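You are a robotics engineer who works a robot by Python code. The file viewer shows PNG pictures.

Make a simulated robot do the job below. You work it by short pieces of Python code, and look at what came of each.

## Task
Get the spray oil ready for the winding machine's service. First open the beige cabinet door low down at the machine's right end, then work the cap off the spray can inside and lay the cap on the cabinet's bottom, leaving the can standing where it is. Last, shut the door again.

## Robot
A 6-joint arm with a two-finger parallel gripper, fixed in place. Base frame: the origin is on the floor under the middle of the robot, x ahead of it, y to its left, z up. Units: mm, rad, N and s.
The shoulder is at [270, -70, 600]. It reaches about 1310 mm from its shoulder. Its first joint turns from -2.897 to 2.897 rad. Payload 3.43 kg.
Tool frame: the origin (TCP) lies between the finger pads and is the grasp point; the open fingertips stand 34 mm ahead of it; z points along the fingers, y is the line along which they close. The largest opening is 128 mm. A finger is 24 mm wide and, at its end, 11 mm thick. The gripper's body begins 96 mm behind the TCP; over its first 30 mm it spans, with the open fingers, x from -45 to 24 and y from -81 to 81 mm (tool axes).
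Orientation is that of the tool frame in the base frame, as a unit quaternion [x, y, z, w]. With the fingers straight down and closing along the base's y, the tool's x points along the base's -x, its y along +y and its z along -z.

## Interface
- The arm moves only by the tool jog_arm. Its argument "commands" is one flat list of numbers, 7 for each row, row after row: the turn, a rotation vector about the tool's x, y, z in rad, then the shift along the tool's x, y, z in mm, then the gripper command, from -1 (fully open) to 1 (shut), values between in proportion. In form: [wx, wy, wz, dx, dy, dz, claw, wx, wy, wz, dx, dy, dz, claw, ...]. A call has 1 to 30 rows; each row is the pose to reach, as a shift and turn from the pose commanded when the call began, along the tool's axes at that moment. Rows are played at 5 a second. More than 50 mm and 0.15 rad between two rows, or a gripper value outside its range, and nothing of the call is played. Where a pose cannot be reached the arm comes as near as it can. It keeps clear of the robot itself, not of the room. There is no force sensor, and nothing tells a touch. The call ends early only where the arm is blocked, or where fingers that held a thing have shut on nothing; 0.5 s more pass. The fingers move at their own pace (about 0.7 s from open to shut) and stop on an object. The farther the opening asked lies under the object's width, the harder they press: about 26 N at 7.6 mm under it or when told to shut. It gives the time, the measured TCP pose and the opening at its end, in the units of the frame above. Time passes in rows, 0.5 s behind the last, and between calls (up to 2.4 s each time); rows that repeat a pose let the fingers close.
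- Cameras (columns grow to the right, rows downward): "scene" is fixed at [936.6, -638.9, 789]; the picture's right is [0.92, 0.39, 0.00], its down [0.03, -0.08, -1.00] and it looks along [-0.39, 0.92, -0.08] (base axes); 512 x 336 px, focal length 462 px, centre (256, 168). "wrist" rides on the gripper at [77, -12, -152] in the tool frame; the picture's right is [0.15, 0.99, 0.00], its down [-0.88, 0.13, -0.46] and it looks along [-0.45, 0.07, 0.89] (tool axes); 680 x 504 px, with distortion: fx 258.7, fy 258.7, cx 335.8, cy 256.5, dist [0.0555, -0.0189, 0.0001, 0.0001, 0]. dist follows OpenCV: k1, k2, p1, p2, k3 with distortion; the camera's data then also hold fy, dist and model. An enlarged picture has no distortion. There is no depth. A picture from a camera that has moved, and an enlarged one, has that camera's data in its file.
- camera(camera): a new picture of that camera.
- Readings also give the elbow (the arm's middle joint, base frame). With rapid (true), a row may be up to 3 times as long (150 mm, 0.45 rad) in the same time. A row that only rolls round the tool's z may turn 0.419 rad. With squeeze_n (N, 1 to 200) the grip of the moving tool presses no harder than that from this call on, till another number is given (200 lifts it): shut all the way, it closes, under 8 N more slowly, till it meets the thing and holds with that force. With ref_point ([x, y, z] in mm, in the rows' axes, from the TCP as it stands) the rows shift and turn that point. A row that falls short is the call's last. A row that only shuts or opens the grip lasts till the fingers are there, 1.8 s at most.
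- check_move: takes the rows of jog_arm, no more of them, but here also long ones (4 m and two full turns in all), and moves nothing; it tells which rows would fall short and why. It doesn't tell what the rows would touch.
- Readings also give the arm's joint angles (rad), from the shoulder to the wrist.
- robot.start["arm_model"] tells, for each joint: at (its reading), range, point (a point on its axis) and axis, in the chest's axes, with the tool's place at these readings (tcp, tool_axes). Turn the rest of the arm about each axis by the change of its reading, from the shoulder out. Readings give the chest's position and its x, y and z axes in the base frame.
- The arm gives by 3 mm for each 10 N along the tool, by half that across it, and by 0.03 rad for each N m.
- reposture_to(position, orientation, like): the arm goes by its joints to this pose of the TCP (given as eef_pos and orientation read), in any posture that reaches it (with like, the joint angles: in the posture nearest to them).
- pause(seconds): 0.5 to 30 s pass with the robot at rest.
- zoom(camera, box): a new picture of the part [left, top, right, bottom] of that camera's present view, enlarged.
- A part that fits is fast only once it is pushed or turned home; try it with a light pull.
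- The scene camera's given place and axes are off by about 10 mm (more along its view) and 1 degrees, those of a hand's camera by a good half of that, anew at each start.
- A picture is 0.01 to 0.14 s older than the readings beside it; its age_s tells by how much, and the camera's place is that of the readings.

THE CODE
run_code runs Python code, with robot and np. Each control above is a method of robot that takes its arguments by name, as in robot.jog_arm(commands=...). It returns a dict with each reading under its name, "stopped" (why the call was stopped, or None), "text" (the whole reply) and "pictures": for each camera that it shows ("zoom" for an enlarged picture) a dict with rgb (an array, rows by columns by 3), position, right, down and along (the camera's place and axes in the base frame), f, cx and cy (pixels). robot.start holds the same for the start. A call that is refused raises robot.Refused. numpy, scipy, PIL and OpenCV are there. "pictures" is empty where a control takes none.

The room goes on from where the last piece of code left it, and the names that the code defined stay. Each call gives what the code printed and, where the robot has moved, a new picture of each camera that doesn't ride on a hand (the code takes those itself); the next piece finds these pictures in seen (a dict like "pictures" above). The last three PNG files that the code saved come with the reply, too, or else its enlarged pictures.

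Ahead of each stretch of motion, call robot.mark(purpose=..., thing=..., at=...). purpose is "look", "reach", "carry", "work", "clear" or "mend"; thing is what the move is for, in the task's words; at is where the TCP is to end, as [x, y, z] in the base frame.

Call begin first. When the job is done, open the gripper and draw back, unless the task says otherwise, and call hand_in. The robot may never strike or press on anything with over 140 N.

Request:
begin()

```text
The code runs in /workdir/runs/start0.
clock: 0.0
eef_pos: [990.6, -117.2, 757.7]
orientation: [0.0, 1.0, 0.0, 0.0]
grip_width: 127.9
joint angles: [0.065, 0.36, 0.0, 1.524, 0.0, 1.257, -0.065]
elbow: [510.8, -85.5, 1120.2]
chest position: [271.2, -1.0, 598.2]
chest axes: [[1.0, 0.0, -0.0019], [0.0, 1.0, 0.0008], [0.0019, -0.0008, 1.0]]
at 0 s; pictures: scene
```

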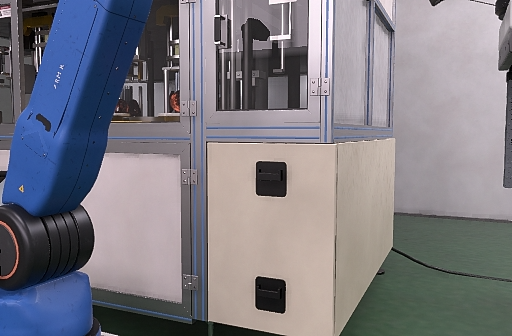

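```python
import numpy as np, cv2
from PIL import Image
s=robot.start
for k,v in s.items():
    if k!='pictures': print(k,v)
for k,v in s['pictures'].items():
    print(k,{a:b for a,b in v.items() if a!='rgb'})
w=robot.camera(camera='wrist')
print({a:b for a,b in w['pictures']['wrist'].items() if a!='rgb'})
Image.fromarray(w['pictures']['wrist']['rgb']).save('w0.png')
Image.fromarray(s['pictures']['scene']['rgb']).resize((1536,1008),Image.LANCZOS).save('s0.png')
z=robot.zoom(camera='scene',box=[180,120,420,336])
print({a:b for a,b in z['pictures']['zoom'].items() if a!='rgb'}, z['pictures']['zoom']['rgb'].shape)
Image.fromarray(z['pictures']['zoom']['rgb']).save('z0.png')
```

```text
stopped None
text clock: 0.0
eef_pos: [990.6, -117.2, 757.7]
orientation: [0.0, 1.0, 0.0, 0.0]
grip_width: 127.9
joint angles: [0.065, 0.36, 0.0, 1.524, 0.0, 1.257, -0.065]
elbow: [510.8, -85.5, 1120.2]
chest position: [271.2, -1.0, 598.2]
chest axes: [[1.0, 0.0, -0.0019], [0.0, 1.0, 0.0008], [0.0019, -0.0008, 1.0]]
clock 0.0
eef_pos [990.6, -117.2, 757.7]
orientation [0.0, 1.0, 0.0, 0.0]
grip_width 127.9
joint angles [0.065, 0.36, 0.0, 1.524, 0.0, 1.257, -0.065]
elbow [510.8, -85.5, 1120.2]
chest position [271.2, -1.0, 598.2]
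chest axes [[1.0, 0.0, -0.0019], [0.0, 1.0, 0.0008], [0.0019, -0.0008, 1.0]]
arm_model {'at': [0.06528, 0.35954, 0.0, 1.52402, 0.0, 1.25681, -0.06528], 'range': [[-2.86234, 2.86234], [-1.46608, 2.05949], [0.0, 0.0], [0.03491, 2.56563], [-2.86234, 2.86234], [-2.00713, 2.00713], [-3.00197, 3.00197]], 'point': [[-0.8, -69.6, -163.2], [-1.2, -69.5, 1.8], [58.8, -73.3, 162.6], [240.7, -85.0, 522.3], [402.7, -95.6, 517.3], [717.7, -116.2, 415.9], [717.9, -116.3, 345.9]], 'axis': [[0.0019, -0.0008, -1.0], [0.0652, 0.9979, -0.0007], [0.0, 0.0, 0.0], [0.0652, 0.9979, -0.0007], [0.95, -0.0623, -0.3058], [0.0652, 0.9979, -0.0006], [0.0031, -0.0008, -1.0]], 'slides': [False, False, False, False, False, False, False], 'tcp': [718.4, -116.4, 164.9], 'tool_axes': [[-1.0, 0.0001, -0.0031], [0.0001, 1.0, -0.0008], [0.0031, -0.0008, -1.0]]}
scene {'position': array([ 936.6, -638.9,  789. ]), 'right': array([0.9207, 0.3904, 0.    ]), 'down': array([ 0.0324, -0.0764, -0.9966]), 'along': array([-0.389 ,  0.9175, -0.083 ]), 'f': 461.6, 'cx': 256.0, 'cy': 168.0, 'age_s': 0.037}
wrist {'position': array([ 915.1, -128.2,  910.1]), 'right': array([-0.1461,  0.9892,  0.0011]), 'down': array([0.8805, 0.1296, 0.456 ]), 'along': array([ 0.451 ,  0.0677, -0.8899]), 'f': 258.7, 'cx': 335.8, 'cy': 256.5, 'fy': 258.7, 'dist': array([ 0.0555, -0.0189,  0.0001,  0.0001,  0.    ]), 'model': 'radial', 'age_s': 0.027}
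{'position': array([ 915.1, -128.2,  910.1]), 'right': array([-0.1461,  0.9892,  0.0011]), 'down': array([0.8805, 0.1296, 0.456 ]), 'along': array([ 0.451 ,  0.0677, -0.8899]), 'f': 258.7, 'cx': 335.8, 'cy': 256.5, 'fy': 258.7, 'dist': array([ 0.0555, -0.0189,  0.0001,  0.0001,  0.    ]), 'model': 'radial', 'age_s': 0.027}
{'position': array([ 936.6, -638.9,  789. ]), 'right': array([0.9207, 0.3904, 0.    ]), 'down': array([ 0.0324, -0.0764, -0.9966]), 'along': array([-0.389 ,  0.9175, -0.083 ]), 'f': 718.0, 'cx': 187.6, 'cy': 74.7, 'age_s': 0.037} (336, 512, 3)
at 0 s; pictures: w0.png, s0.png, z0.png
```

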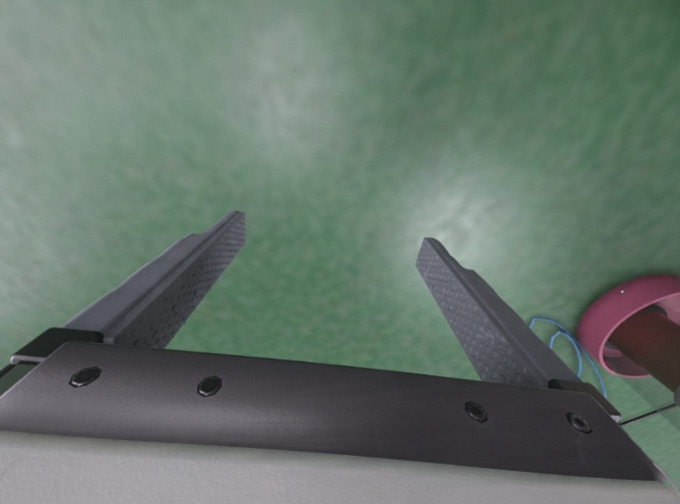

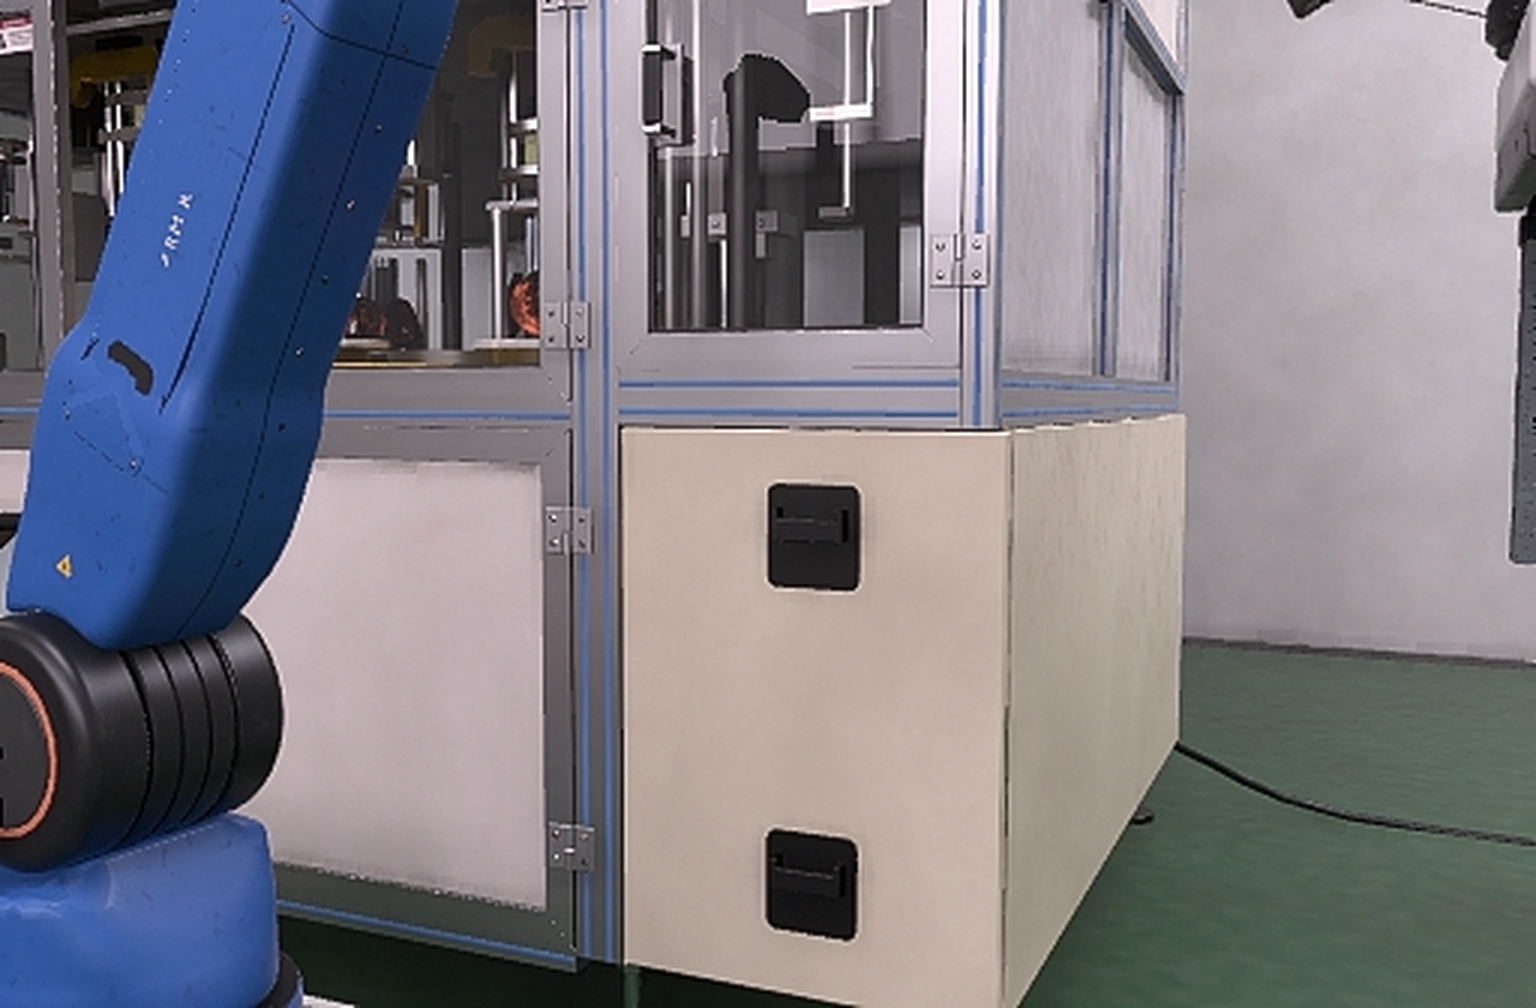

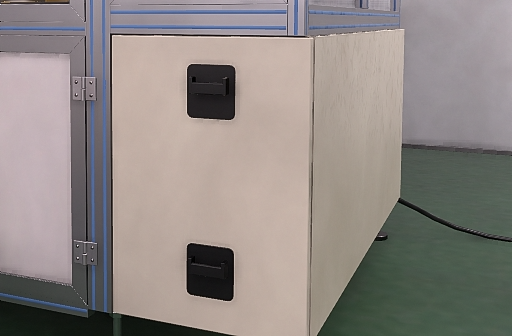

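```python
def zm(cam,box,name,scale=2,gamma=1.0):
    z=robot.zoom(camera=cam,box=box)['pictures']['zoom']
    im=z['rgb']
    if gamma!=1: im=(255*(im/255.)**gamma).astype(np.uint8)
    Image.fromarray(im).resize((im.shape[1]*scale,im.shape[0]*scale),Image.LANCZOS).save(name)
    return z
za=zm('scene',[230,152,315,208],'za.png',gamma=0.5)
zb=zm('scene',[230,267,315,323],'zb.png',gamma=0.5)
zc=zm('scene',[190,230,350,336],'zc.png',gamma=0.7)
for z in (za,zb,zc): print(z['f'],z['cx'],z['cy'])
```

```text
2769.5 157.0 96.0
2769.5 157.0 -594.0
1463.1 211.6 -196.5
at 0 s; pictures: za.png, zb.png, zc.png
```

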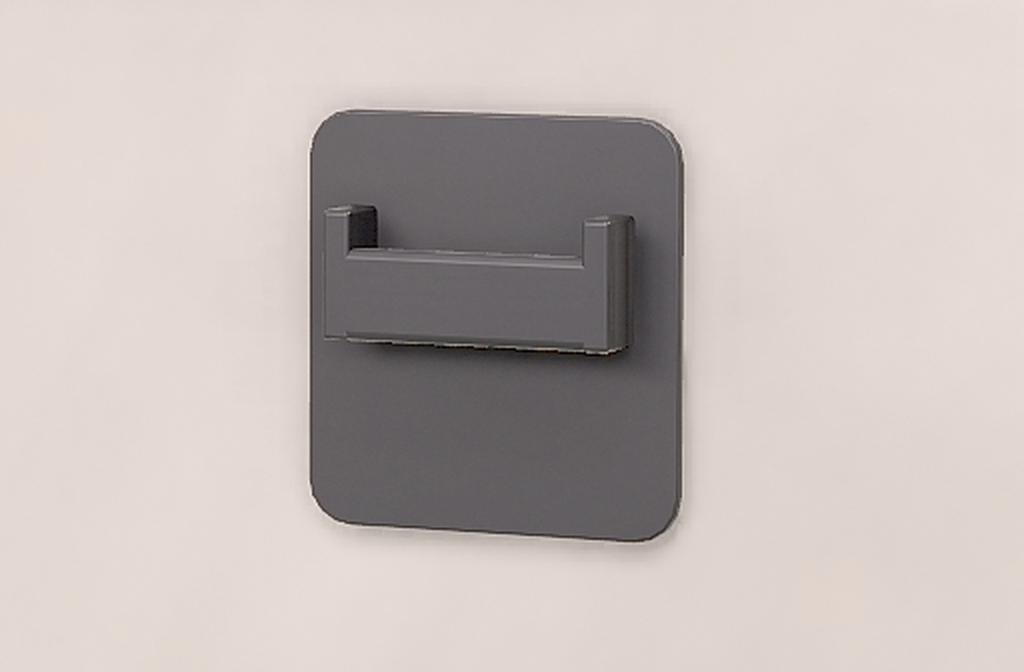

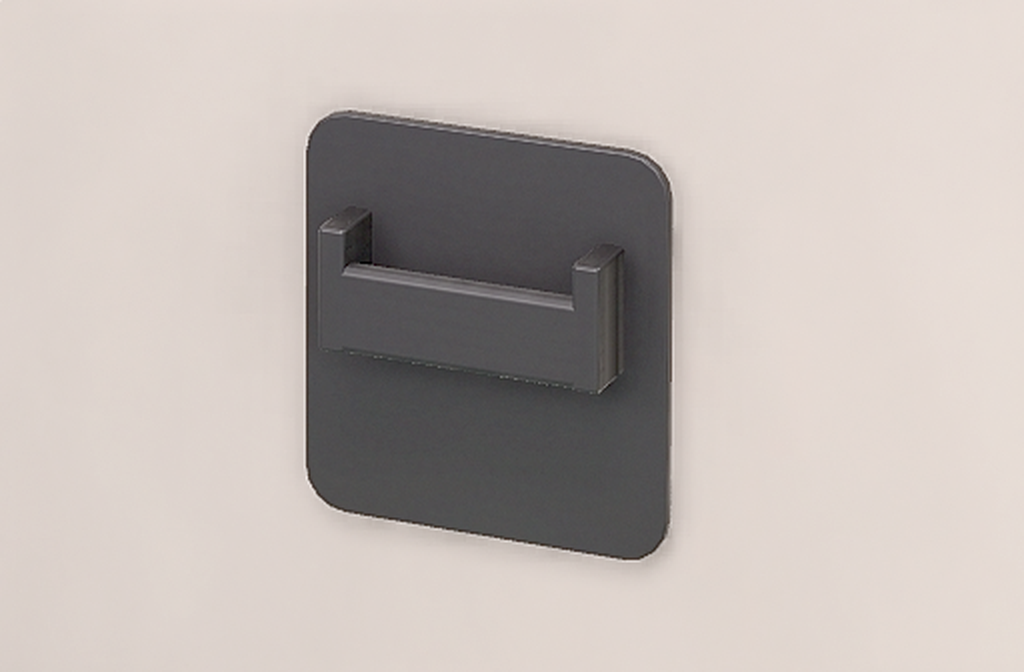

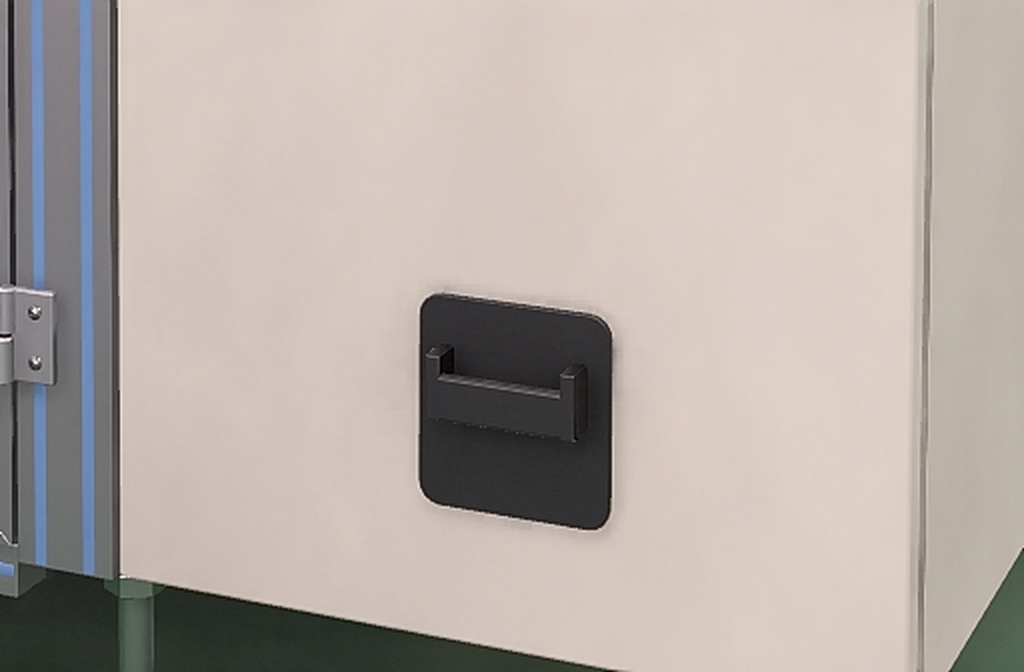

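```python
z1=zm('scene',[180,125,265,181],'za.png',gamma=0.9)
z2=zm('scene',[295,120,380,176],'zb.png',gamma=1)
z3=zm('scene',[300,230,460,336],'zc.png',gamma=0.8)
for z in (z1,z2,z3): print(z['f'],z['cx'],z['cy'])
```

```text
2769.5 457.0 258.0
2769.5 -233.0 288.0
1463.1 -137.1 -196.5
at 0 s; pictures: za.png, zb.png, zc.png
```

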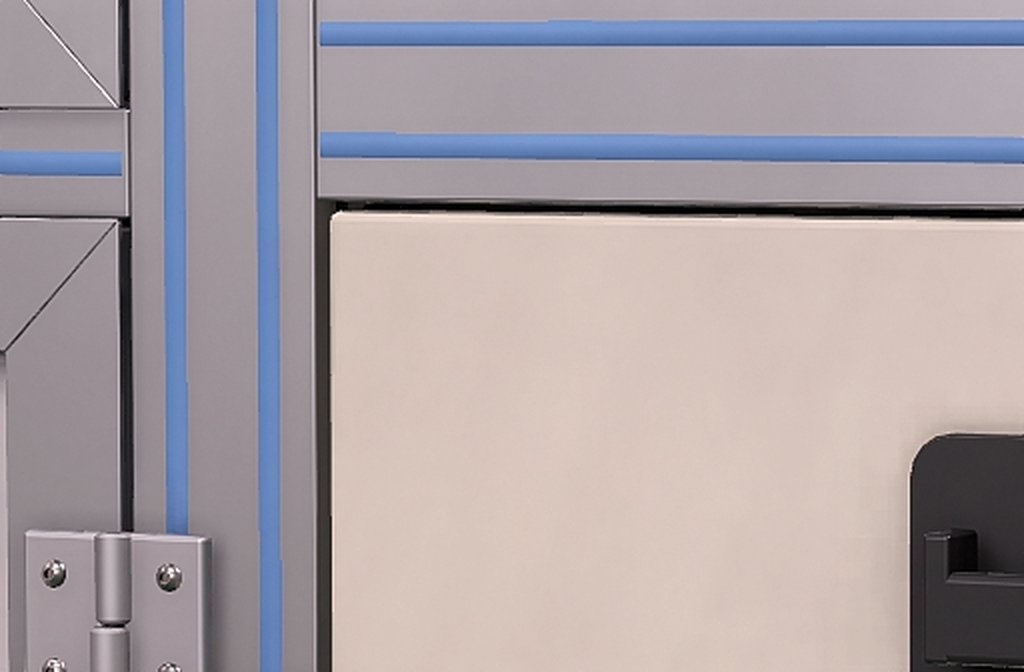

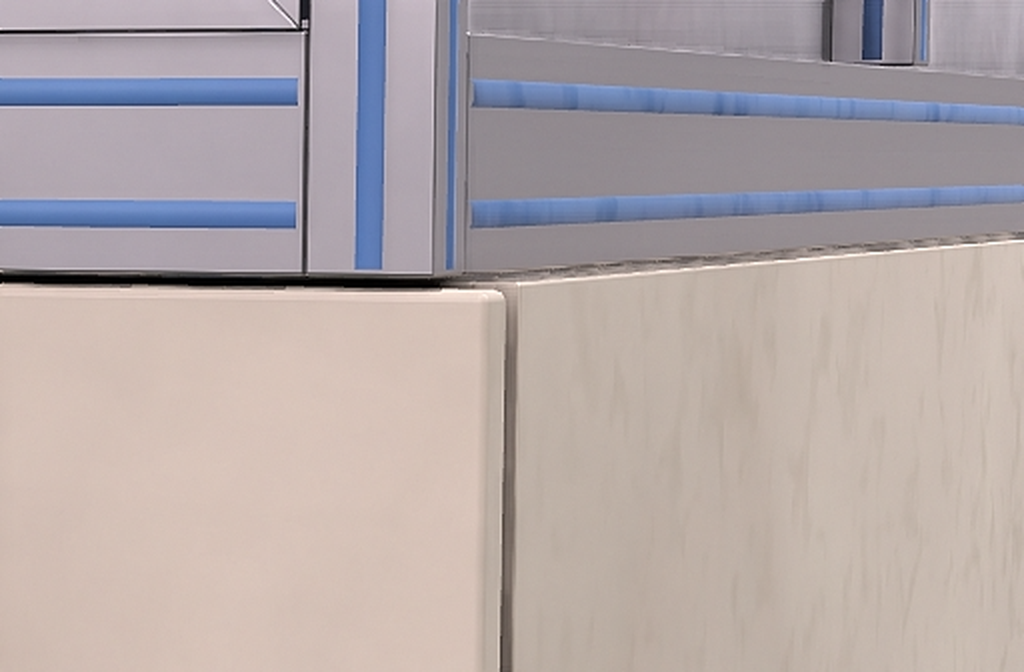

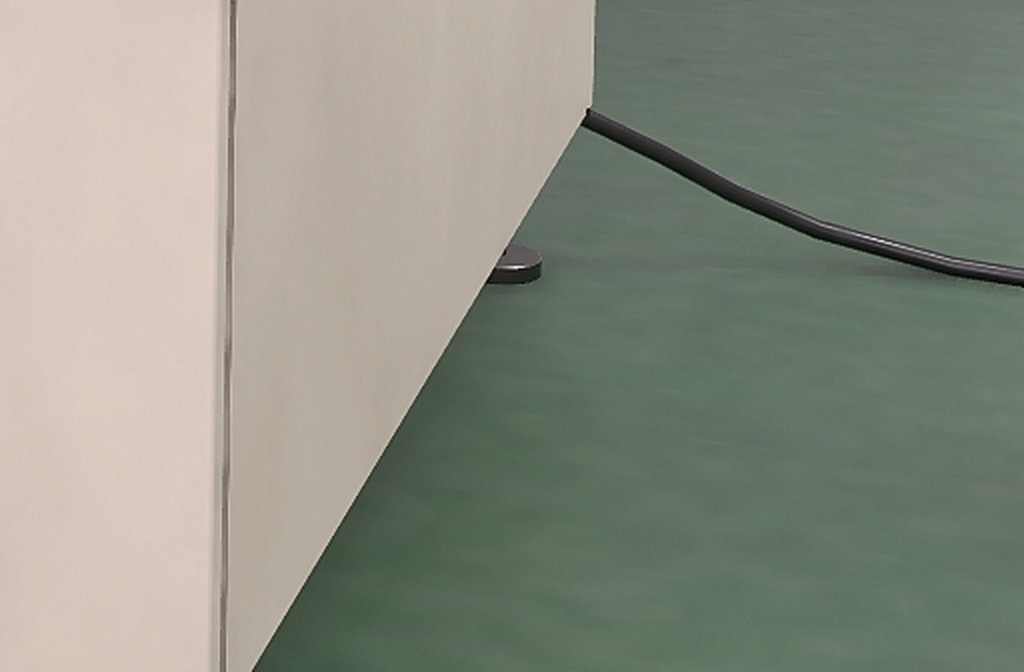

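```python
from scipy.spatial.transform import Rotation as R, Slerp
np.set_printoptions(precision=3,suppress=True)
def ray(p,u,v):
    if 'dist' in p and p.get('dist') is not None:
        K=np.array([[p['f'],0,p['cx']],[0,p.get('fy',p['f']),p['cy']],[0,0,1]])
        x,y=cv2.undistortPointsIter(np.array([[[u,v]]],float),K,np.array(p['dist'],float),None,None,(3,100,1e-9))[0,0]
    else:
        x,y=(u-p['cx'])/p['f'],(v-p['cy'])/p['f']
    d=np.array(p['right'])*x+np.array(p['down'])*y+np.array(p['along'])
    return np.array(p['position'],float),d/np.linalg.norm(d)
def hit(r,ax,val):
    o,d=r; return o+d*(val-o[ax])/d[ax]
def tri(*rs):
    A=np.zeros((3,3));b=np.zeros(3)
    for o,d in rs:
        M=np.eye(3)-np.outer(d,d);A+=M;b+=M@o
    p=np.linalg.solve(A,b)
    return p,[round(float(np.linalg.norm(np.cross(p-o,d))),1) for o,d in rs]
print('foot',hit(ray(z3,510/2,270/2),2,0))
S0=s['pictures']['scene']
rs={'TL':ray(z1,331/2,212/2),'TR':ray(z2,495/2,292/2),'BL':ray(zc,119/2,574/2),'B2':ray(zc,620/2,670/2),
'h1L':ray(za,325/2,338/2),'h1R':ray(za,608/2,352/2),'h1top':ray(za,465/2,260/2),'h1bot':ray(za,465/2,345/2),'h2L':ray(zb,319/2,347/2),'h2R':ray(zb,598/2,393/2),'pl1':ray(za,310/2,300/2),'pl2':ray(za,682/2,300/2)}
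for y in (650,700,750,800,850):
    print(y)
    for k,r in rs.items(): print('  ',k,hit(r,1,y))
print(hit(ray(z3,592/2,105/2),0,660),hit(ray(z3,253/2,670/2),0,660),hit(ray(S0,395,138.3),0,660))
```

```text
foot [ 591.881 1928.424    0.   ]
650
   TL [222.796 650.    747.574]
   TR [635.699 650.    747.431]
   BL [219.246 650.    164.973]
   B2 [492.931 650.    162.795]
   h1L [393.169 650.    635.292]
   h1R [469.526 650.    635.067]
   h1top [431.298 650.    656.615]
   h1bot [431.35  650.    635.161]
   h2L [391.547 650.    272.705]
   h2R [468.529 650.    271.785]
   pl1 [389.031 650.    644.826]
   pl2 [488.882 650.    648.839]
700
   TL [195.105 700.    745.967]
   TR [624.027 700.    745.819]
   BL [191.418 700.    140.765]
   B2 [475.72  700.    138.503]
   h1L [372.088 700.    629.329]
   h1R [451.407 700.    629.096]
   h1top [411.696 700.    651.479]
   h1bot [411.75  700.    629.193]
   h2L [370.403 700.    252.676]
   h2R [450.371 700.    251.72 ]
   pl1 [367.789 700.    639.233]
   pl2 [471.514 700.    643.402]
750
   TL [167.415 750.    744.36 ]
   TR [612.354 750.    744.206]
   BL [163.59  750.    116.557]
   B2 [458.509 750.    114.211]
   h1L [351.007 750.    623.366]
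   h1R [433.288 750.    623.124]
   h1top [392.094 750.    646.344]
   h1bot [392.15  750.    623.225]
   h2L [349.259 750.    232.648]
   h2R [432.213 750.    231.656]
   pl1 [346.547 750.    633.64 ]
   pl2 [454.146 750.    637.965]
800
   TL [139.724 800.    742.753]
   TR [600.681 800.    742.593]
   BL [135.762 800.     92.349]
   B2 [441.298 800.     89.918]
   h1L [329.926 800.    617.404]
   h1R [415.168 800.    617.153]
   h1top [372.491 800.    641.208]
   h1bot [372.55  800.    617.257]
   h2L [328.115 800.    212.619]
   h2R [414.055 800.    211.592]
   pl1 [325.305 800.    628.047]
   pl2 [436.778 800.    632.527]
850
   TL [112.034 850.    741.146]
   TR [589.008 850.    740.981]
   BL [107.934 850.     68.142]
   B2 [424.087 850.     65.626]
   h1L [308.845 850.    611.441]
   h1R [397.049 850.    611.181]
   h1top [352.889 850.    636.072]
   h1bot [352.95  850.    611.289]
   h2L [306.971 850.    192.59 ]
   h2R [395.898 850.    191.528]
   pl1 [304.064 850.    622.454]
   pl2 [419.41 850.   627.09]
[ 660.    1904.252  159.214] [660.    617.578 206.575] [ 660.    1888.011  743.132]
at 0 s; pictures: none, as the robot has not moved
```

```python
from scipy.optimize import least_squares
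am=s['arm_model']; Q0=np.array(am['at']); RNG=np.array(am['range'])
CP=np.array(s['chest position']); CA=np.array(s['chest axes']).T
PT=np.array(am['point']); AX=np.array(am['axis'])
def fk(q,full=False):
    Rm=np.eye(3);t=np.zeros(3);pts=[]
    for i in range(7):
        pts.append(CP+CA@(Rm@PT[i]+t))
        if i==2: continue
        a=AX[i]/np.linalg.norm(AX[i])
        Ri=R.from_rotvec(a*(q[i]-Q0[i])).as_matrix()
        t=Rm@(PT[i]-Ri@PT[i])+t; Rm=Rm@Ri
    p=CP+CA@(Rm@np.array(am['tcp'])+t); M=CA@Rm@np.array(am['tool_axes']).T
    return (p,R.from_matrix(M),np.array(pts)) if full else (p,R.from_matrix(M))
IDX=[0,1,3,4,5,6]
def ik(p,r,q):
    def f(x):
        qq=np.zeros(7);qq[IDX]=x;pp,rr=fk(qq)
        return np.r_[pp-p,300*(rr*r.inv()).as_rotvec()]
    o=least_squares(f,np.array(q)[IDX]);qq=np.zeros(7);qq[IDX]=o.x
    ok=np.all(qq>=RNG[:,0]-1e-6)&np.all(qq<=RNG[:,1]+1e-6)&(np.linalg.norm(o.fun)<1)
    return qq,ok
def ori(z,x):
    z=np.array(z,float);z/=np.linalg.norm(z);x=np.array(x,float);x=x-z*(x@z);x/=np.linalg.norm(x)
    return R.from_matrix(np.c_[x,np.cross(z,x),z])
Rz=lambda d:R.from_euler('z',d,degrees=True)
print(fk(Q0))
for side in (1,-1):
  for hx,sg in ((612,1),(167,-1)):
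    print('cam side',side,'hinge',hx)
    q=np.array([-1.35,0.5,0,2.1,0,-0.9,side*1.57])
    for a in range(0,121,20):
        H=np.array([hx,750,0]);r=Rz(sg*a)*ori([0,1,0],[side,0,0]);p=H+Rz(sg*a).apply(np.array([392,712,635])-H)
        q,ok=ik(p,r,q);print('  ',a,p.round(),q,ok)
print('can')
for up in (1,-1):
  for pitch in (0,20,40,60):
    z=[0,np.cos(np.radians(pitch)),-np.sin(np.radians(pitch))]
    q,ok=ik(np.array([400,850,330]),ori(z,[0,0,up]),[-1.35,0.8,0,1.8,0,-0.9,3 if up>0 else 0]);print(up,pitch,q,ok,fk(q,1)[2][[3,5]].round().tolist())
```

```text
(array([ 989.913, -117.532,  761.642]), Rotation.from_matrix(array([[-1.   ,  0.   ,  0.001],
                            [ 0.   ,  1.   , -0.   ],
                            [-0.001, -0.   , -1.   ]])))
cam side 1 hinge 612
   0 [392. 712. 635.] [-1.346  0.525  0.     2.243 -0.241 -1.207  4.799] False
   20 [418. 639. 635.] [-1.112  0.51   0.     2.281 -0.839 -1.331  4.971] False
   40 [468. 579. 635.] [-0.906  0.558  0.     2.162 -1.381 -1.486  5.126] False
   60 [535. 540. 635.] [-0.789  0.661  0.     1.92  -1.791 -1.707  5.258] False
   80 [611. 527. 635.] [-0.755  0.807  0.     1.59  -2.073 -1.988  5.348] False
   100 [688. 540. 635.] [-0.777  0.996  0.     1.175 -2.258 -2.318  5.404] False
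   120 [755. 578. 635.] [-0.834  1.29   0.     0.538 -2.241 -2.741  5.573] False
cam side 1 hinge 167
   0 [392. 712. 635.] [-1.346  0.525  0.     2.243 -0.241 -1.207  4.799] False
   20 [365. 637. 635.] [-1.551  0.463  0.     2.402  0.341 -1.31   4.621] False
   40 [315. 576. 635.] [-1.822  0.461  0.     2.408  0.967 -1.414  4.489] False
   60 [247. 536. 635.] [-2.035  0.519  0.     2.259  1.515 -1.55   4.349] False
   80 [169. 522. 635.] [-2.137  0.625  0.     2.003  1.916 -1.759  4.232] False
   100 [ 91. 535. 635.] [-2.152  0.768  0.     1.678  2.197 -2.026  4.166] False
   120 [ 22. 574. 635.] [-2.115  0.941  0.     1.296  2.414 -2.331  4.162] False
cam side -1 hinge 612
   0 [392. 712. 635.] [-1.345  0.525  0.     2.243 -0.242 -1.208  1.658] True
   20 [418. 639. 635.] [-1.112  0.51   0.     2.281 -0.839 -1.331  1.829] True
   40 [468. 579. 635.] [-0.906  0.559  0.     2.162 -1.381 -1.486  1.984] True
   60 [535. 540. 635.] [-0.789  0.661  0.     1.919 -1.791 -1.707  2.116] True
   80 [611. 527. 635.] [-0.755  0.807  0.     1.59  -2.073 -1.988  2.206] True
   100 [688. 540. 635.] [-0.777  0.996  0.     1.175 -2.258 -2.318  2.262] False
   120 [755. 578. 635.] [-0.834  1.29   0.     0.538 -2.24  -2.741  2.432] False
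cam side -1 hinge 167
   0 [392. 712. 635.] [-1.345  0.525  0.     2.243 -0.242 -1.208  1.658] True
   20 [365. 637. 635.] [-1.551  0.463  0.     2.402  0.341 -1.31   1.479] True
   40 [315. 576. 635.] [-1.822  0.461  0.     2.408  0.967 -1.414  1.348] True
   60 [247. 536. 635.] [-2.035  0.519  0.     2.26   1.515 -1.55   1.208] True
   80 [169. 522. 635.] [-2.137  0.625  0.     2.003  1.916 -1.759  1.09 ] True
   100 [ 91. 535. 635.] [-2.153  0.768  0.     1.678  2.198 -2.026  1.025] False
   120 [ 22. 574. 635.] [-2.115  0.941  0.     1.296  2.414 -2.331  1.02 ] False
can
1 0 [-1.379  1.14   0.     1.797 -0.196 -1.37   3.181] False [[373.0, 458.0, 798.0], [400.0, 599.0, 330.0]]
1 20 [-1.383  1.008  0.     1.83  -0.221 -0.924  3.211] False [[365.0, 429.0, 868.0], [400.0, 614.0, 416.0]]
1 40 [-1.394  0.924  0.     1.759 -0.33  -0.428  3.329] False [[355.0, 406.0, 909.0], [400.0, 658.0, 491.0]]
1 60 [-1.409  0.914  0.     1.594  3.754 -0.141 -0.748] False [[348.0, 404.0, 914.0], [400.0, 724.0, 547.0]]
-1 0 [-1.379  1.14   0.     1.797 -0.196 -1.37   0.039] True [[373.0, 458.0, 798.0], [400.0, 599.0, 330.0]]
-1 20 [-1.383  1.007  0.     1.83  -0.221 -0.924  0.07 ] True [[365.0, 428.0, 868.0], [400.0, 614.0, 416.0]]
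-1 40 [-1.394  0.924  0.     1.759 -0.33  -0.428  0.188] True [[355.0, 406.0, 909.0], [400.0, 658.0, 491.0]]
-1 60 [-1.409  0.914  0.     1.594 -2.53  -0.141  2.394] True [[348.0, 404.0, 914.0], [400.0, 725.0, 547.0]]
at 0 s; pictures: none, as the robot has not moved
```

```python
from scipy.interpolate import PchipInterpolator
from scipy.spatial.transform import RotationSpline
CMD={'p':np.array(s['eef_pos'],float),'r':R.from_quat(s['orientation']),'g':-1.0}
LAST=s
def claw(w): return float(np.clip(1-2*w/128.,-1,1))
def rows_of(poses):
    out=[]
    for p,r,g in poses:
        out+=list((CMD['r'].inv()*r).as_rotvec())+list(CMD['r'].inv().apply(np.array(p,float)-CMD['p']))+[g]
    return [float(x) for x in out]
def path(wps,v=42,w=0.12,ease=True):
    P=np.array([CMD['p']]+[np.array(x[0],float) for x in wps]);Rs=R.concatenate([CMD['r']]+[x[1] for x in wps]);G=np.array([CMD['g']]+[x[2] for x in wps])
    d=[max(np.linalg.norm(P[i+1]-P[i])/v,(Rs[i].inv()*Rs[i+1]).magnitude()/w,1e-3) for i in range(len(wps))]
    T=np.r_[0,np.cumsum(d)];fp=PchipInterpolator(T,P);fr=Slerp(T,Rs)
    n=int(np.ceil(T[-1]))+(1 if ease and T[-1]>1.5 else 0)
    while True:
        wt=np.ones(n)
        if ease and n>=3: wt[0]=wt[-1]=0.5
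        ts=np.clip(np.cumsum(wt)/wt.sum()*T[-1],0,T[-1])
        ps=[(fp(t),fr(t),float(np.interp(t,T,G))) for t in ts]
        pp=np.array([CMD['p']]+[x[0] for x in ps])
        if np.linalg.norm(np.diff(pp,axis=0),axis=1).max()<49: return ps
        n+=1
def sim(poses,show=True):
    q=np.array(LAST['joint angles']);out=[]
    for p,r,g in poses:
        q,ok=ik(np.array(p),r,q);out.append(q)
        if show: print(np.round(p),q,ok,'elb',fk(q,1)[2][3].round(),'wr',fk(q,1)[2][5].round())
    return out
def run(poses,**kw):
    global LAST
    o=robot.jog_arm(commands=rows_of(poses),**kw);LAST=o
    CMD.update(p=np.array(poses[-1][0],float),r=poses[-1][1],g=poses[-1][2])
    print(o['text'])
    print('stopped',o['stopped'],'err',np.array(o['eef_pos'])-CMD['p'],(R.from_quat(o['orientation'])*CMD['r'].inv()).as_rotvec())
    return o
def wpic(name,scale=2,gamma=1.0):
    p=robot.camera(camera='wrist')['pictures']['wrist'];im=p['rgb']
    if gamma!=1: im=(255*(im/255.)**gamma).astype(np.uint8)
    Image.fromarray(im).resize((680*scale,504*scale),Image.LANCZOS).save(name);return p
RH=ori([0,1,0],[-1,0,0])
ps=path([([570,480,665],RH,claw(70))])
sim(ps);print(robot.check_move(commands=rows_of(ps))['text'])
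robot.mark(purpose='reach',thing='beige cabinet door handle',at=[570,480,665])
o=run(ps)
W1=wpic('w1.png')
```

```text
[ 979. -101.  755.] [ 0.058  0.343  0.     1.563  0.046  1.238 -0.073] True elb [ 504.  -84. 1124.] wr [ 979. -112. 1006.]
[956. -67. 750.] [ 0.043  0.306  0.     1.633  0.14   1.212 -0.093] True elb [ 485.  -80. 1132.] wr [ 956. -100.  999.]
[932. -34. 745.] [ 0.027  0.271  0.     1.703  0.236  1.184 -0.118] True elb [ 466.  -76. 1140.] wr [932. -89. 990.]
[909.  -1. 740.] [ 0.009  0.238  0.     1.772  0.335  1.156 -0.149] True elb [ 448.  -72. 1146.] wr [909. -77. 979.]
[885.  32. 735.] [-0.011  0.208  0.     1.841  0.437  1.128 -0.186] True elb [ 432.  -69. 1151.] wr [886. -64. 966.]
[862.  65. 729.] [-0.034  0.18   0.     1.91   0.544  1.1   -0.23 ] True elb [ 417.  -66. 1155.] wr [862. -51. 952.]
[839.  98. 724.] [-0.06   0.156  0.     1.978  0.657  1.073 -0.282] True elb [ 403.  -63. 1158.] wr [839. -36. 936.]
[815. 132. 719.] [-0.09   0.136  0.     2.045  0.775  1.047 -0.342] True elb [ 392.  -60. 1161.] wr [815. -21. 918.]
[792. 165. 714.] [-0.125  0.121  0.     2.111  0.901  1.025 -0.412] True elb [ 383.  -56. 1163.] wr [792.  -5. 899.]
[769. 198. 709.] [-0.166  0.111  0.     2.175  1.036  1.007 -0.492] True elb [ 376.  -53. 1164.] wr [769.  13. 878.]
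[745. 231. 704.] [-0.213  0.107  0.     2.236  1.18   0.995 -0.582] True elb [ 373.  -48. 1164.] wr [745.  32. 856.]
[722. 264. 698.] [-0.266  0.11   0.     2.294  1.333  0.992 -0.684] True elb [ 373.  -42. 1164.] wr [722.  53. 833.]
[699. 298. 693.] [-0.327  0.121  0.     2.348  1.494  1.002 -0.795] True elb [ 378.  -34. 1163.] wr [699.  75. 809.]
[675. 331. 688.] [-0.396  0.142  0.     2.396  1.66   1.027 -0.913] True elb [ 386.  -22. 1160.] wr [675.  99. 784.]
[652. 364. 683.] [-0.472  0.173  0.     2.437  1.826  1.071 -1.031] True elb [ 397.   -6. 1156.] wr [652. 124. 758.]
[628. 397. 678.] [-0.556  0.215  0.     2.468  1.986  1.135 -1.143] True elb [ 411.   17. 1150.] wr [629. 152. 732.]
[605. 430. 673.] [-0.645  0.267  0.     2.489  2.136  1.218 -1.245] True elb [ 425.   46. 1140.] wr [605. 181. 705.]
[582. 463. 668.] [-0.738  0.327  0.     2.497  2.272  1.317 -1.33 ] True elb [ 437.   82. 1128.] wr [582. 213. 678.]
[570. 480. 665.] [-0.785  0.359  0.     2.496  2.335  1.37  -1.366] True elb [ 442.  101. 1120.] wr [570. 229. 665.]
every row is in reach
clock: 5.4
eef_pos: [570.2, 481.7, 667.1]
orientation: [0.002, 0.708, 0.706, 0.0]
grip_width: 68.7
joint angles: [-0.789, 0.349, 0.0, 2.494, 2.34, 1.358, -1.36]
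elbow: [439.3, 97.2, 1121.0]
joints allow a turn about the tool's z of: [4.363, -1.571]
chest position: [270.2, 1.2, 598.7]
chest axes: [[1.0, 0.0, -0.0015], [0.0, 1.0, -0.0005], [0.0015, 0.0005, 1.0]]
stopped None err [0.2 1.7 2.1] [-0.003  0.003 -0.003]
at 5 s; pictures: scene, w1.png
```

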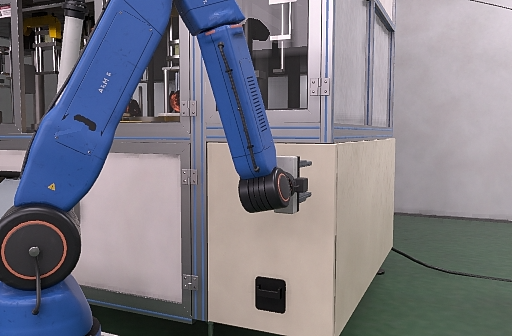

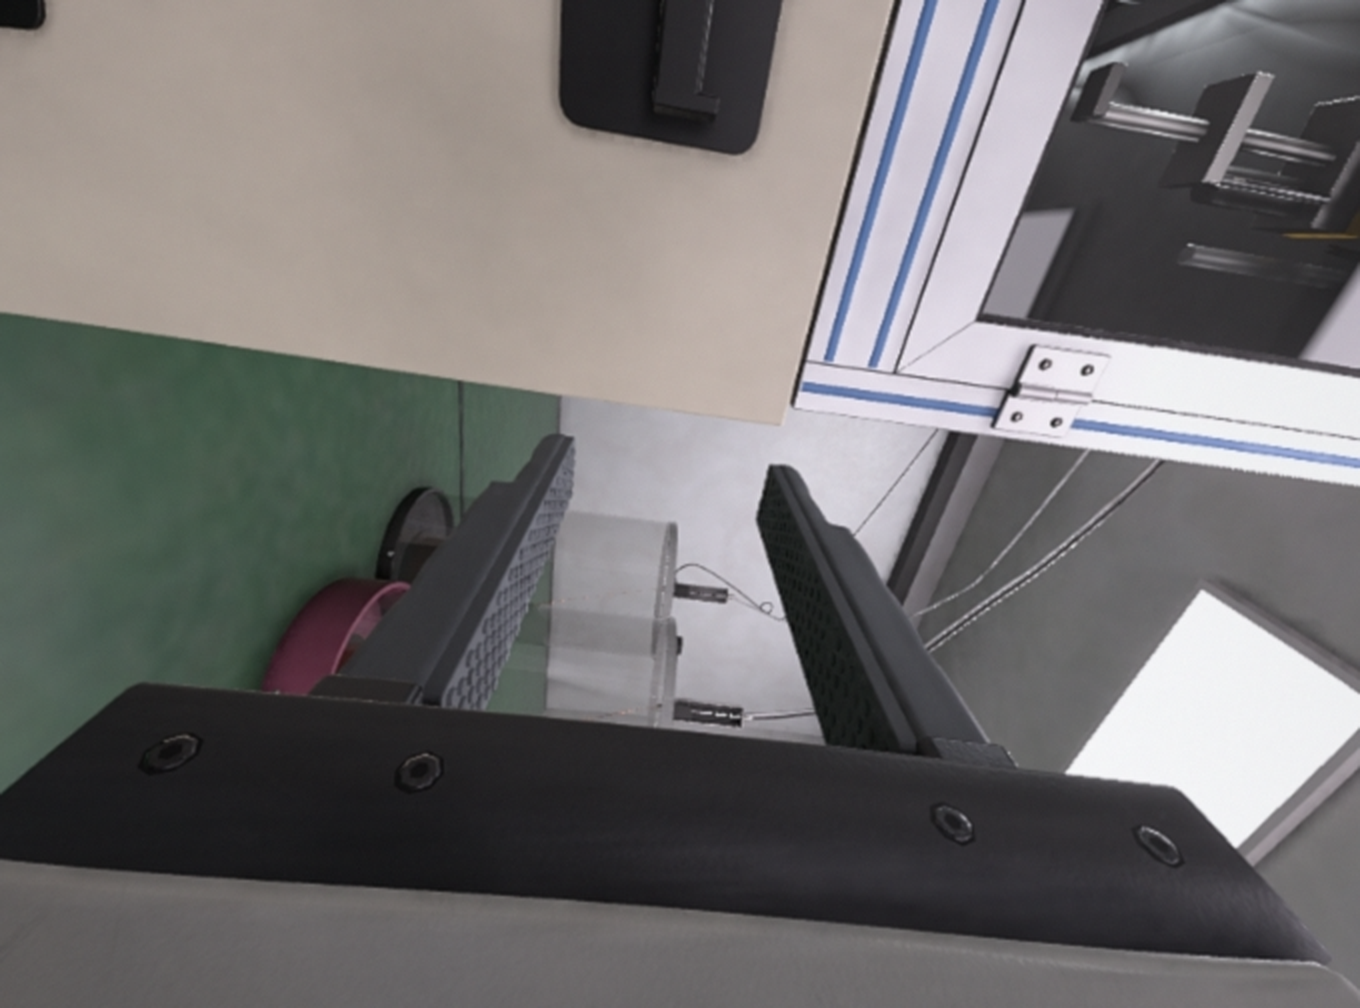

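```python
print({a:b for a,b in W1.items() if a!='rgb'})
wa=zm('wrist',[270,0,400,96],'wa.png',gamma=0.5)
wb=zm('wrist',[370,120,570,268],'wb.png',gamma=1)
zc2=zm('scene',[265,150,350,215],'zc.png',gamma=0.8)
for z in (wa,wb,zc2): print({a:b for a,b in z.items() if a!='rgb'})
print('TR',tri(ray(W1,781/2,424/2),rs['TR']))
print('h1R',tri(ray(W1,654/2,103/2),rs['h1R']))
for y in (650,700,750,800):
    print(y,hit(ray(W1,781/2,424/2),1,y),hit(rs['TR'],1,y),hit(ray(W1,654/2,103/2),1,y-22),hit(rs['h1R'],1,y-22))
```

```text
{'position': array([492.2, 331.7, 655.5]), 'right': array([-0.144,  0.003,  0.99 ]), 'down': array([ 0.88 , -0.457,  0.129]), 'along': array([0.453, 0.889, 0.064]), 'f': 258.7, 'cx': 335.8, 'cy': 256.5, 'fy': 258.7, 'dist': array([ 0.056, -0.019,  0.   ,  0.   ,  0.   ]), 'model': 'radial', 'age_s': 0.038}
{'position': array([492.2, 331.7, 655.5]), 'right': array([-0.144,  0.003,  0.99 ]), 'down': array([ 0.88 , -0.457,  0.129]), 'along': array([0.453, 0.889, 0.064]), 'f': 1380.9, 'cx': 344.2, 'cy': 1334.8, 'age_s': 0.038}
{'position': array([492.2, 331.7, 655.5]), 'right': array([-0.144,  0.003,  0.99 ]), 'down': array([ 0.88 , -0.457,  0.129]), 'along': array([0.453, 0.889, 0.064]), 'f': 897.4, 'cx': -112.3, 'cy': 466.8, 'age_s': 0.038}
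{'position': array([ 936.6, -638.9,  789. ]), 'right': array([0.921, 0.39 , 0.   ]), 'down': array([ 0.032, -0.076, -0.997]), 'along': array([-0.389,  0.917, -0.083]), 'f': 2386.0, 'cx': -10.2, 'cy': 93.0, 'age_s': 0.049}
TR (array([610.509, 738.182, 752.391]), [9.0, 9.0])
h1R (array([408.961, 810.859, 622.356]), [6.9, 6.9])
650 [581.553 650.    737.66 ] [635.699 650.    747.431] [439.327 628.    639.025] [477.498 628.    637.695]
700 [595.589 700.    750.566] [624.027 700.    745.819] [430.405 678.    636.245] [459.379 678.    631.723]
750 [609.625 750.    763.472] [612.354 750.    744.206] [421.482 728.    633.465] [441.26  728.    625.752]
800 [623.66  800.    776.378] [600.681 800.    742.593] [412.56  778.    630.685] [423.141 778.    619.78 ]
at 5 s; pictures: wa.png, wb.png, zc.png
```

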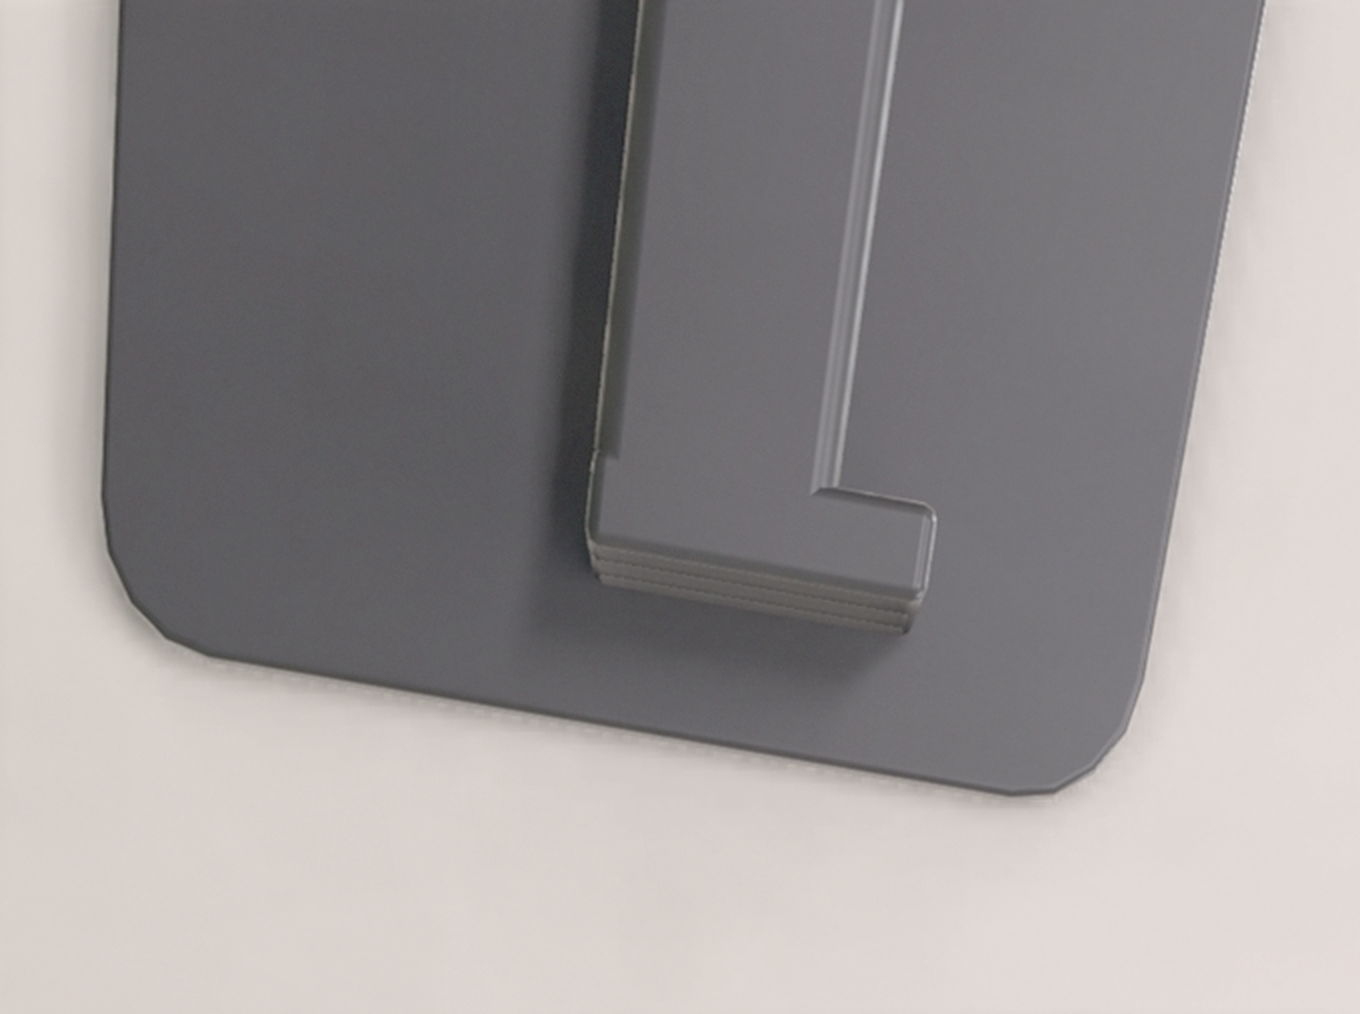

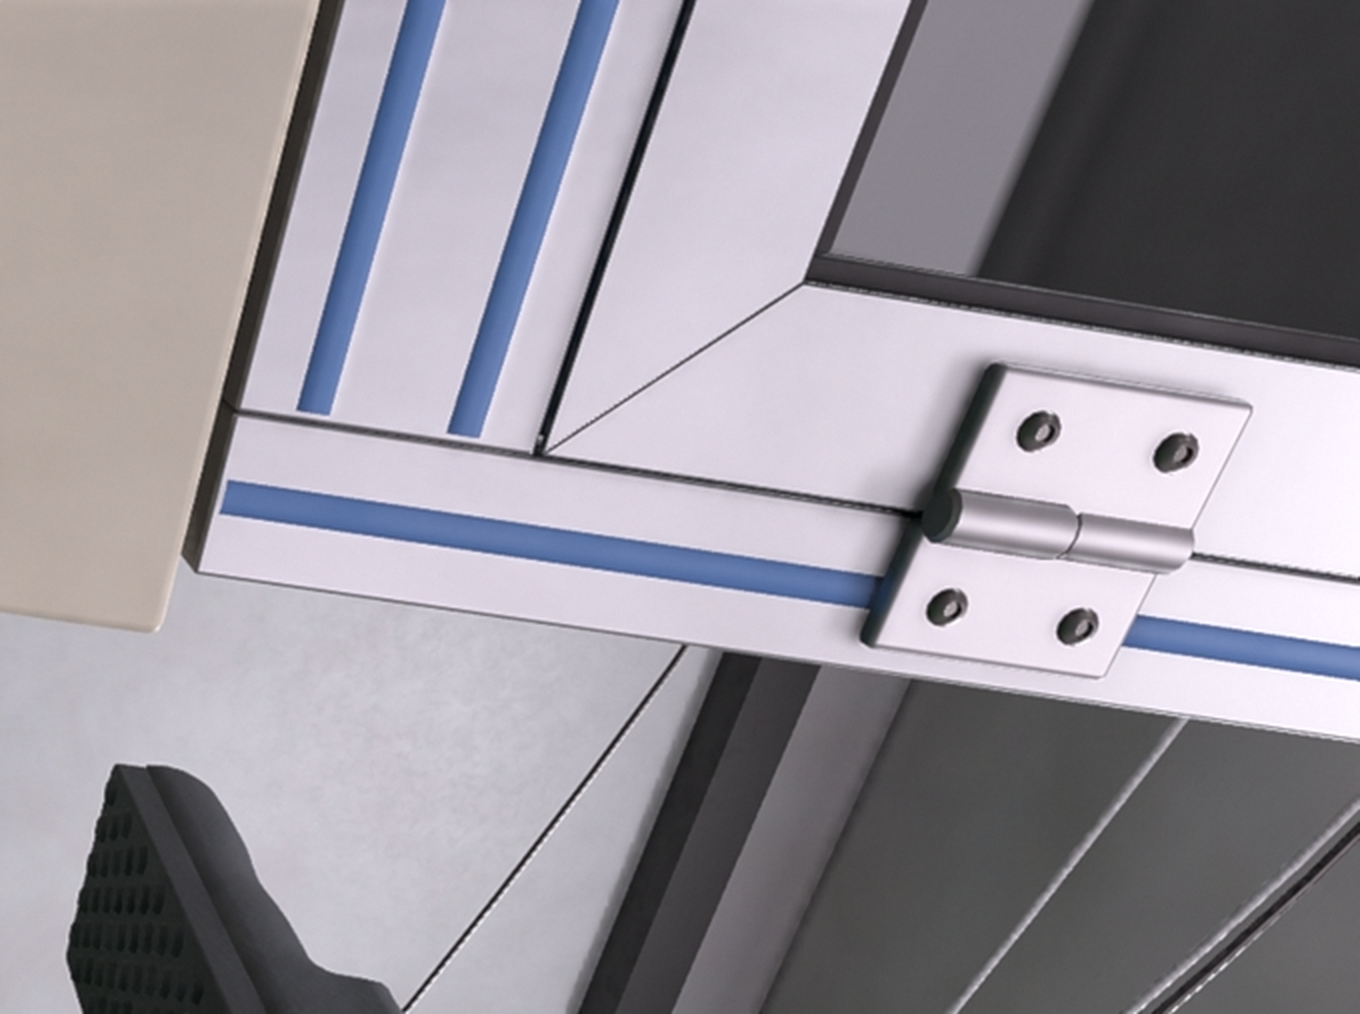

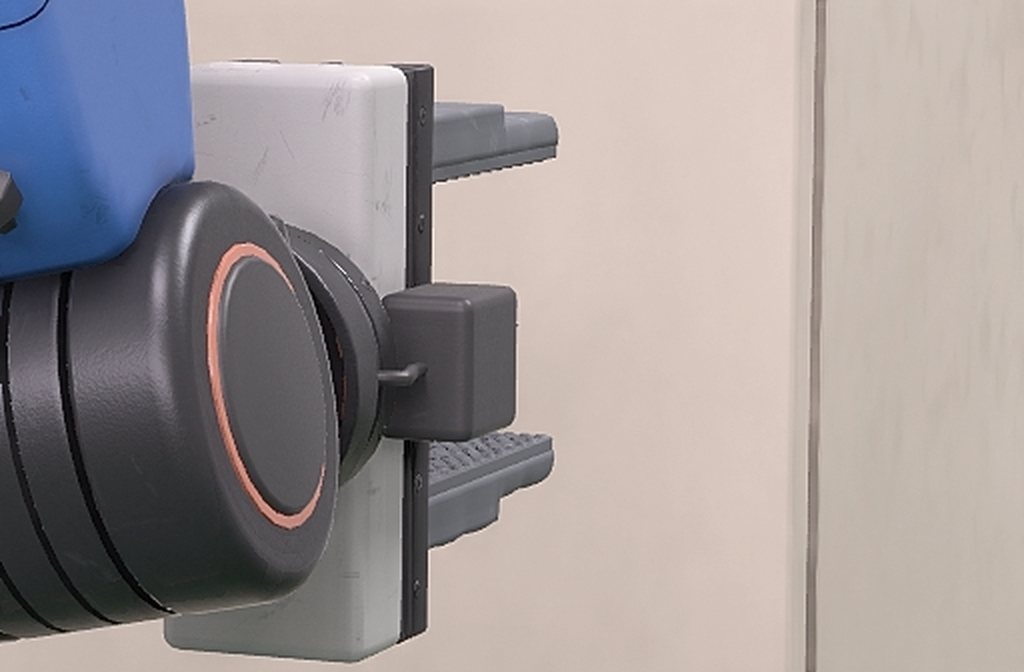

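```python
zh=zm('scene',[275,65,360,121],'za.png')
wf=zm('wrist',[255,200,425,326],'wa.png',gamma=0.6)
wl=zm('wrist',[0,0,110,82],'wb.png',gamma=0.7)
O1=o
def proj(p,X):
    d=np.array(X,float)-p['position'];x,y,z=d@p['right'],d@p['down'],d@p['along'];x/=z;y/=z
    if 'dist' in p:
        k=p['dist'];r2=x*x+y*y;f=1+k[0]*r2+k[1]*r2*r2
        x,y=x*f+2*k[2]*x*y+k[3]*(r2+2*x*x),y*f+k[2]*(r2+2*y*y)+2*k[3]*x*y
    return np.array([p['cx']+p['f']*x,p['cy']+p['f']*y])
def tool(o,v): return np.array(o['eef_pos'])+R.from_quat(o['orientation']).apply(v)
for x in (12,-12):
    for y in (34.35,-34.35):
        print(x,y,2*proj(wf,tool(o,[x,y,34])),2*proj(zc2,tool(o,[x,y,34])))
```

```text
12 34.35 [1030.919  242.882] [382.916 134.263]
12 -34.35 [303.835 140.53 ] [380.067 402.455]
-12 34.35 [975.516 465.941] [473.501 137.228]
-12 -34.35 [285.899 374.141] [470.21  407.488]
at 5 s; pictures: za.png, wa.png, wb.png
```

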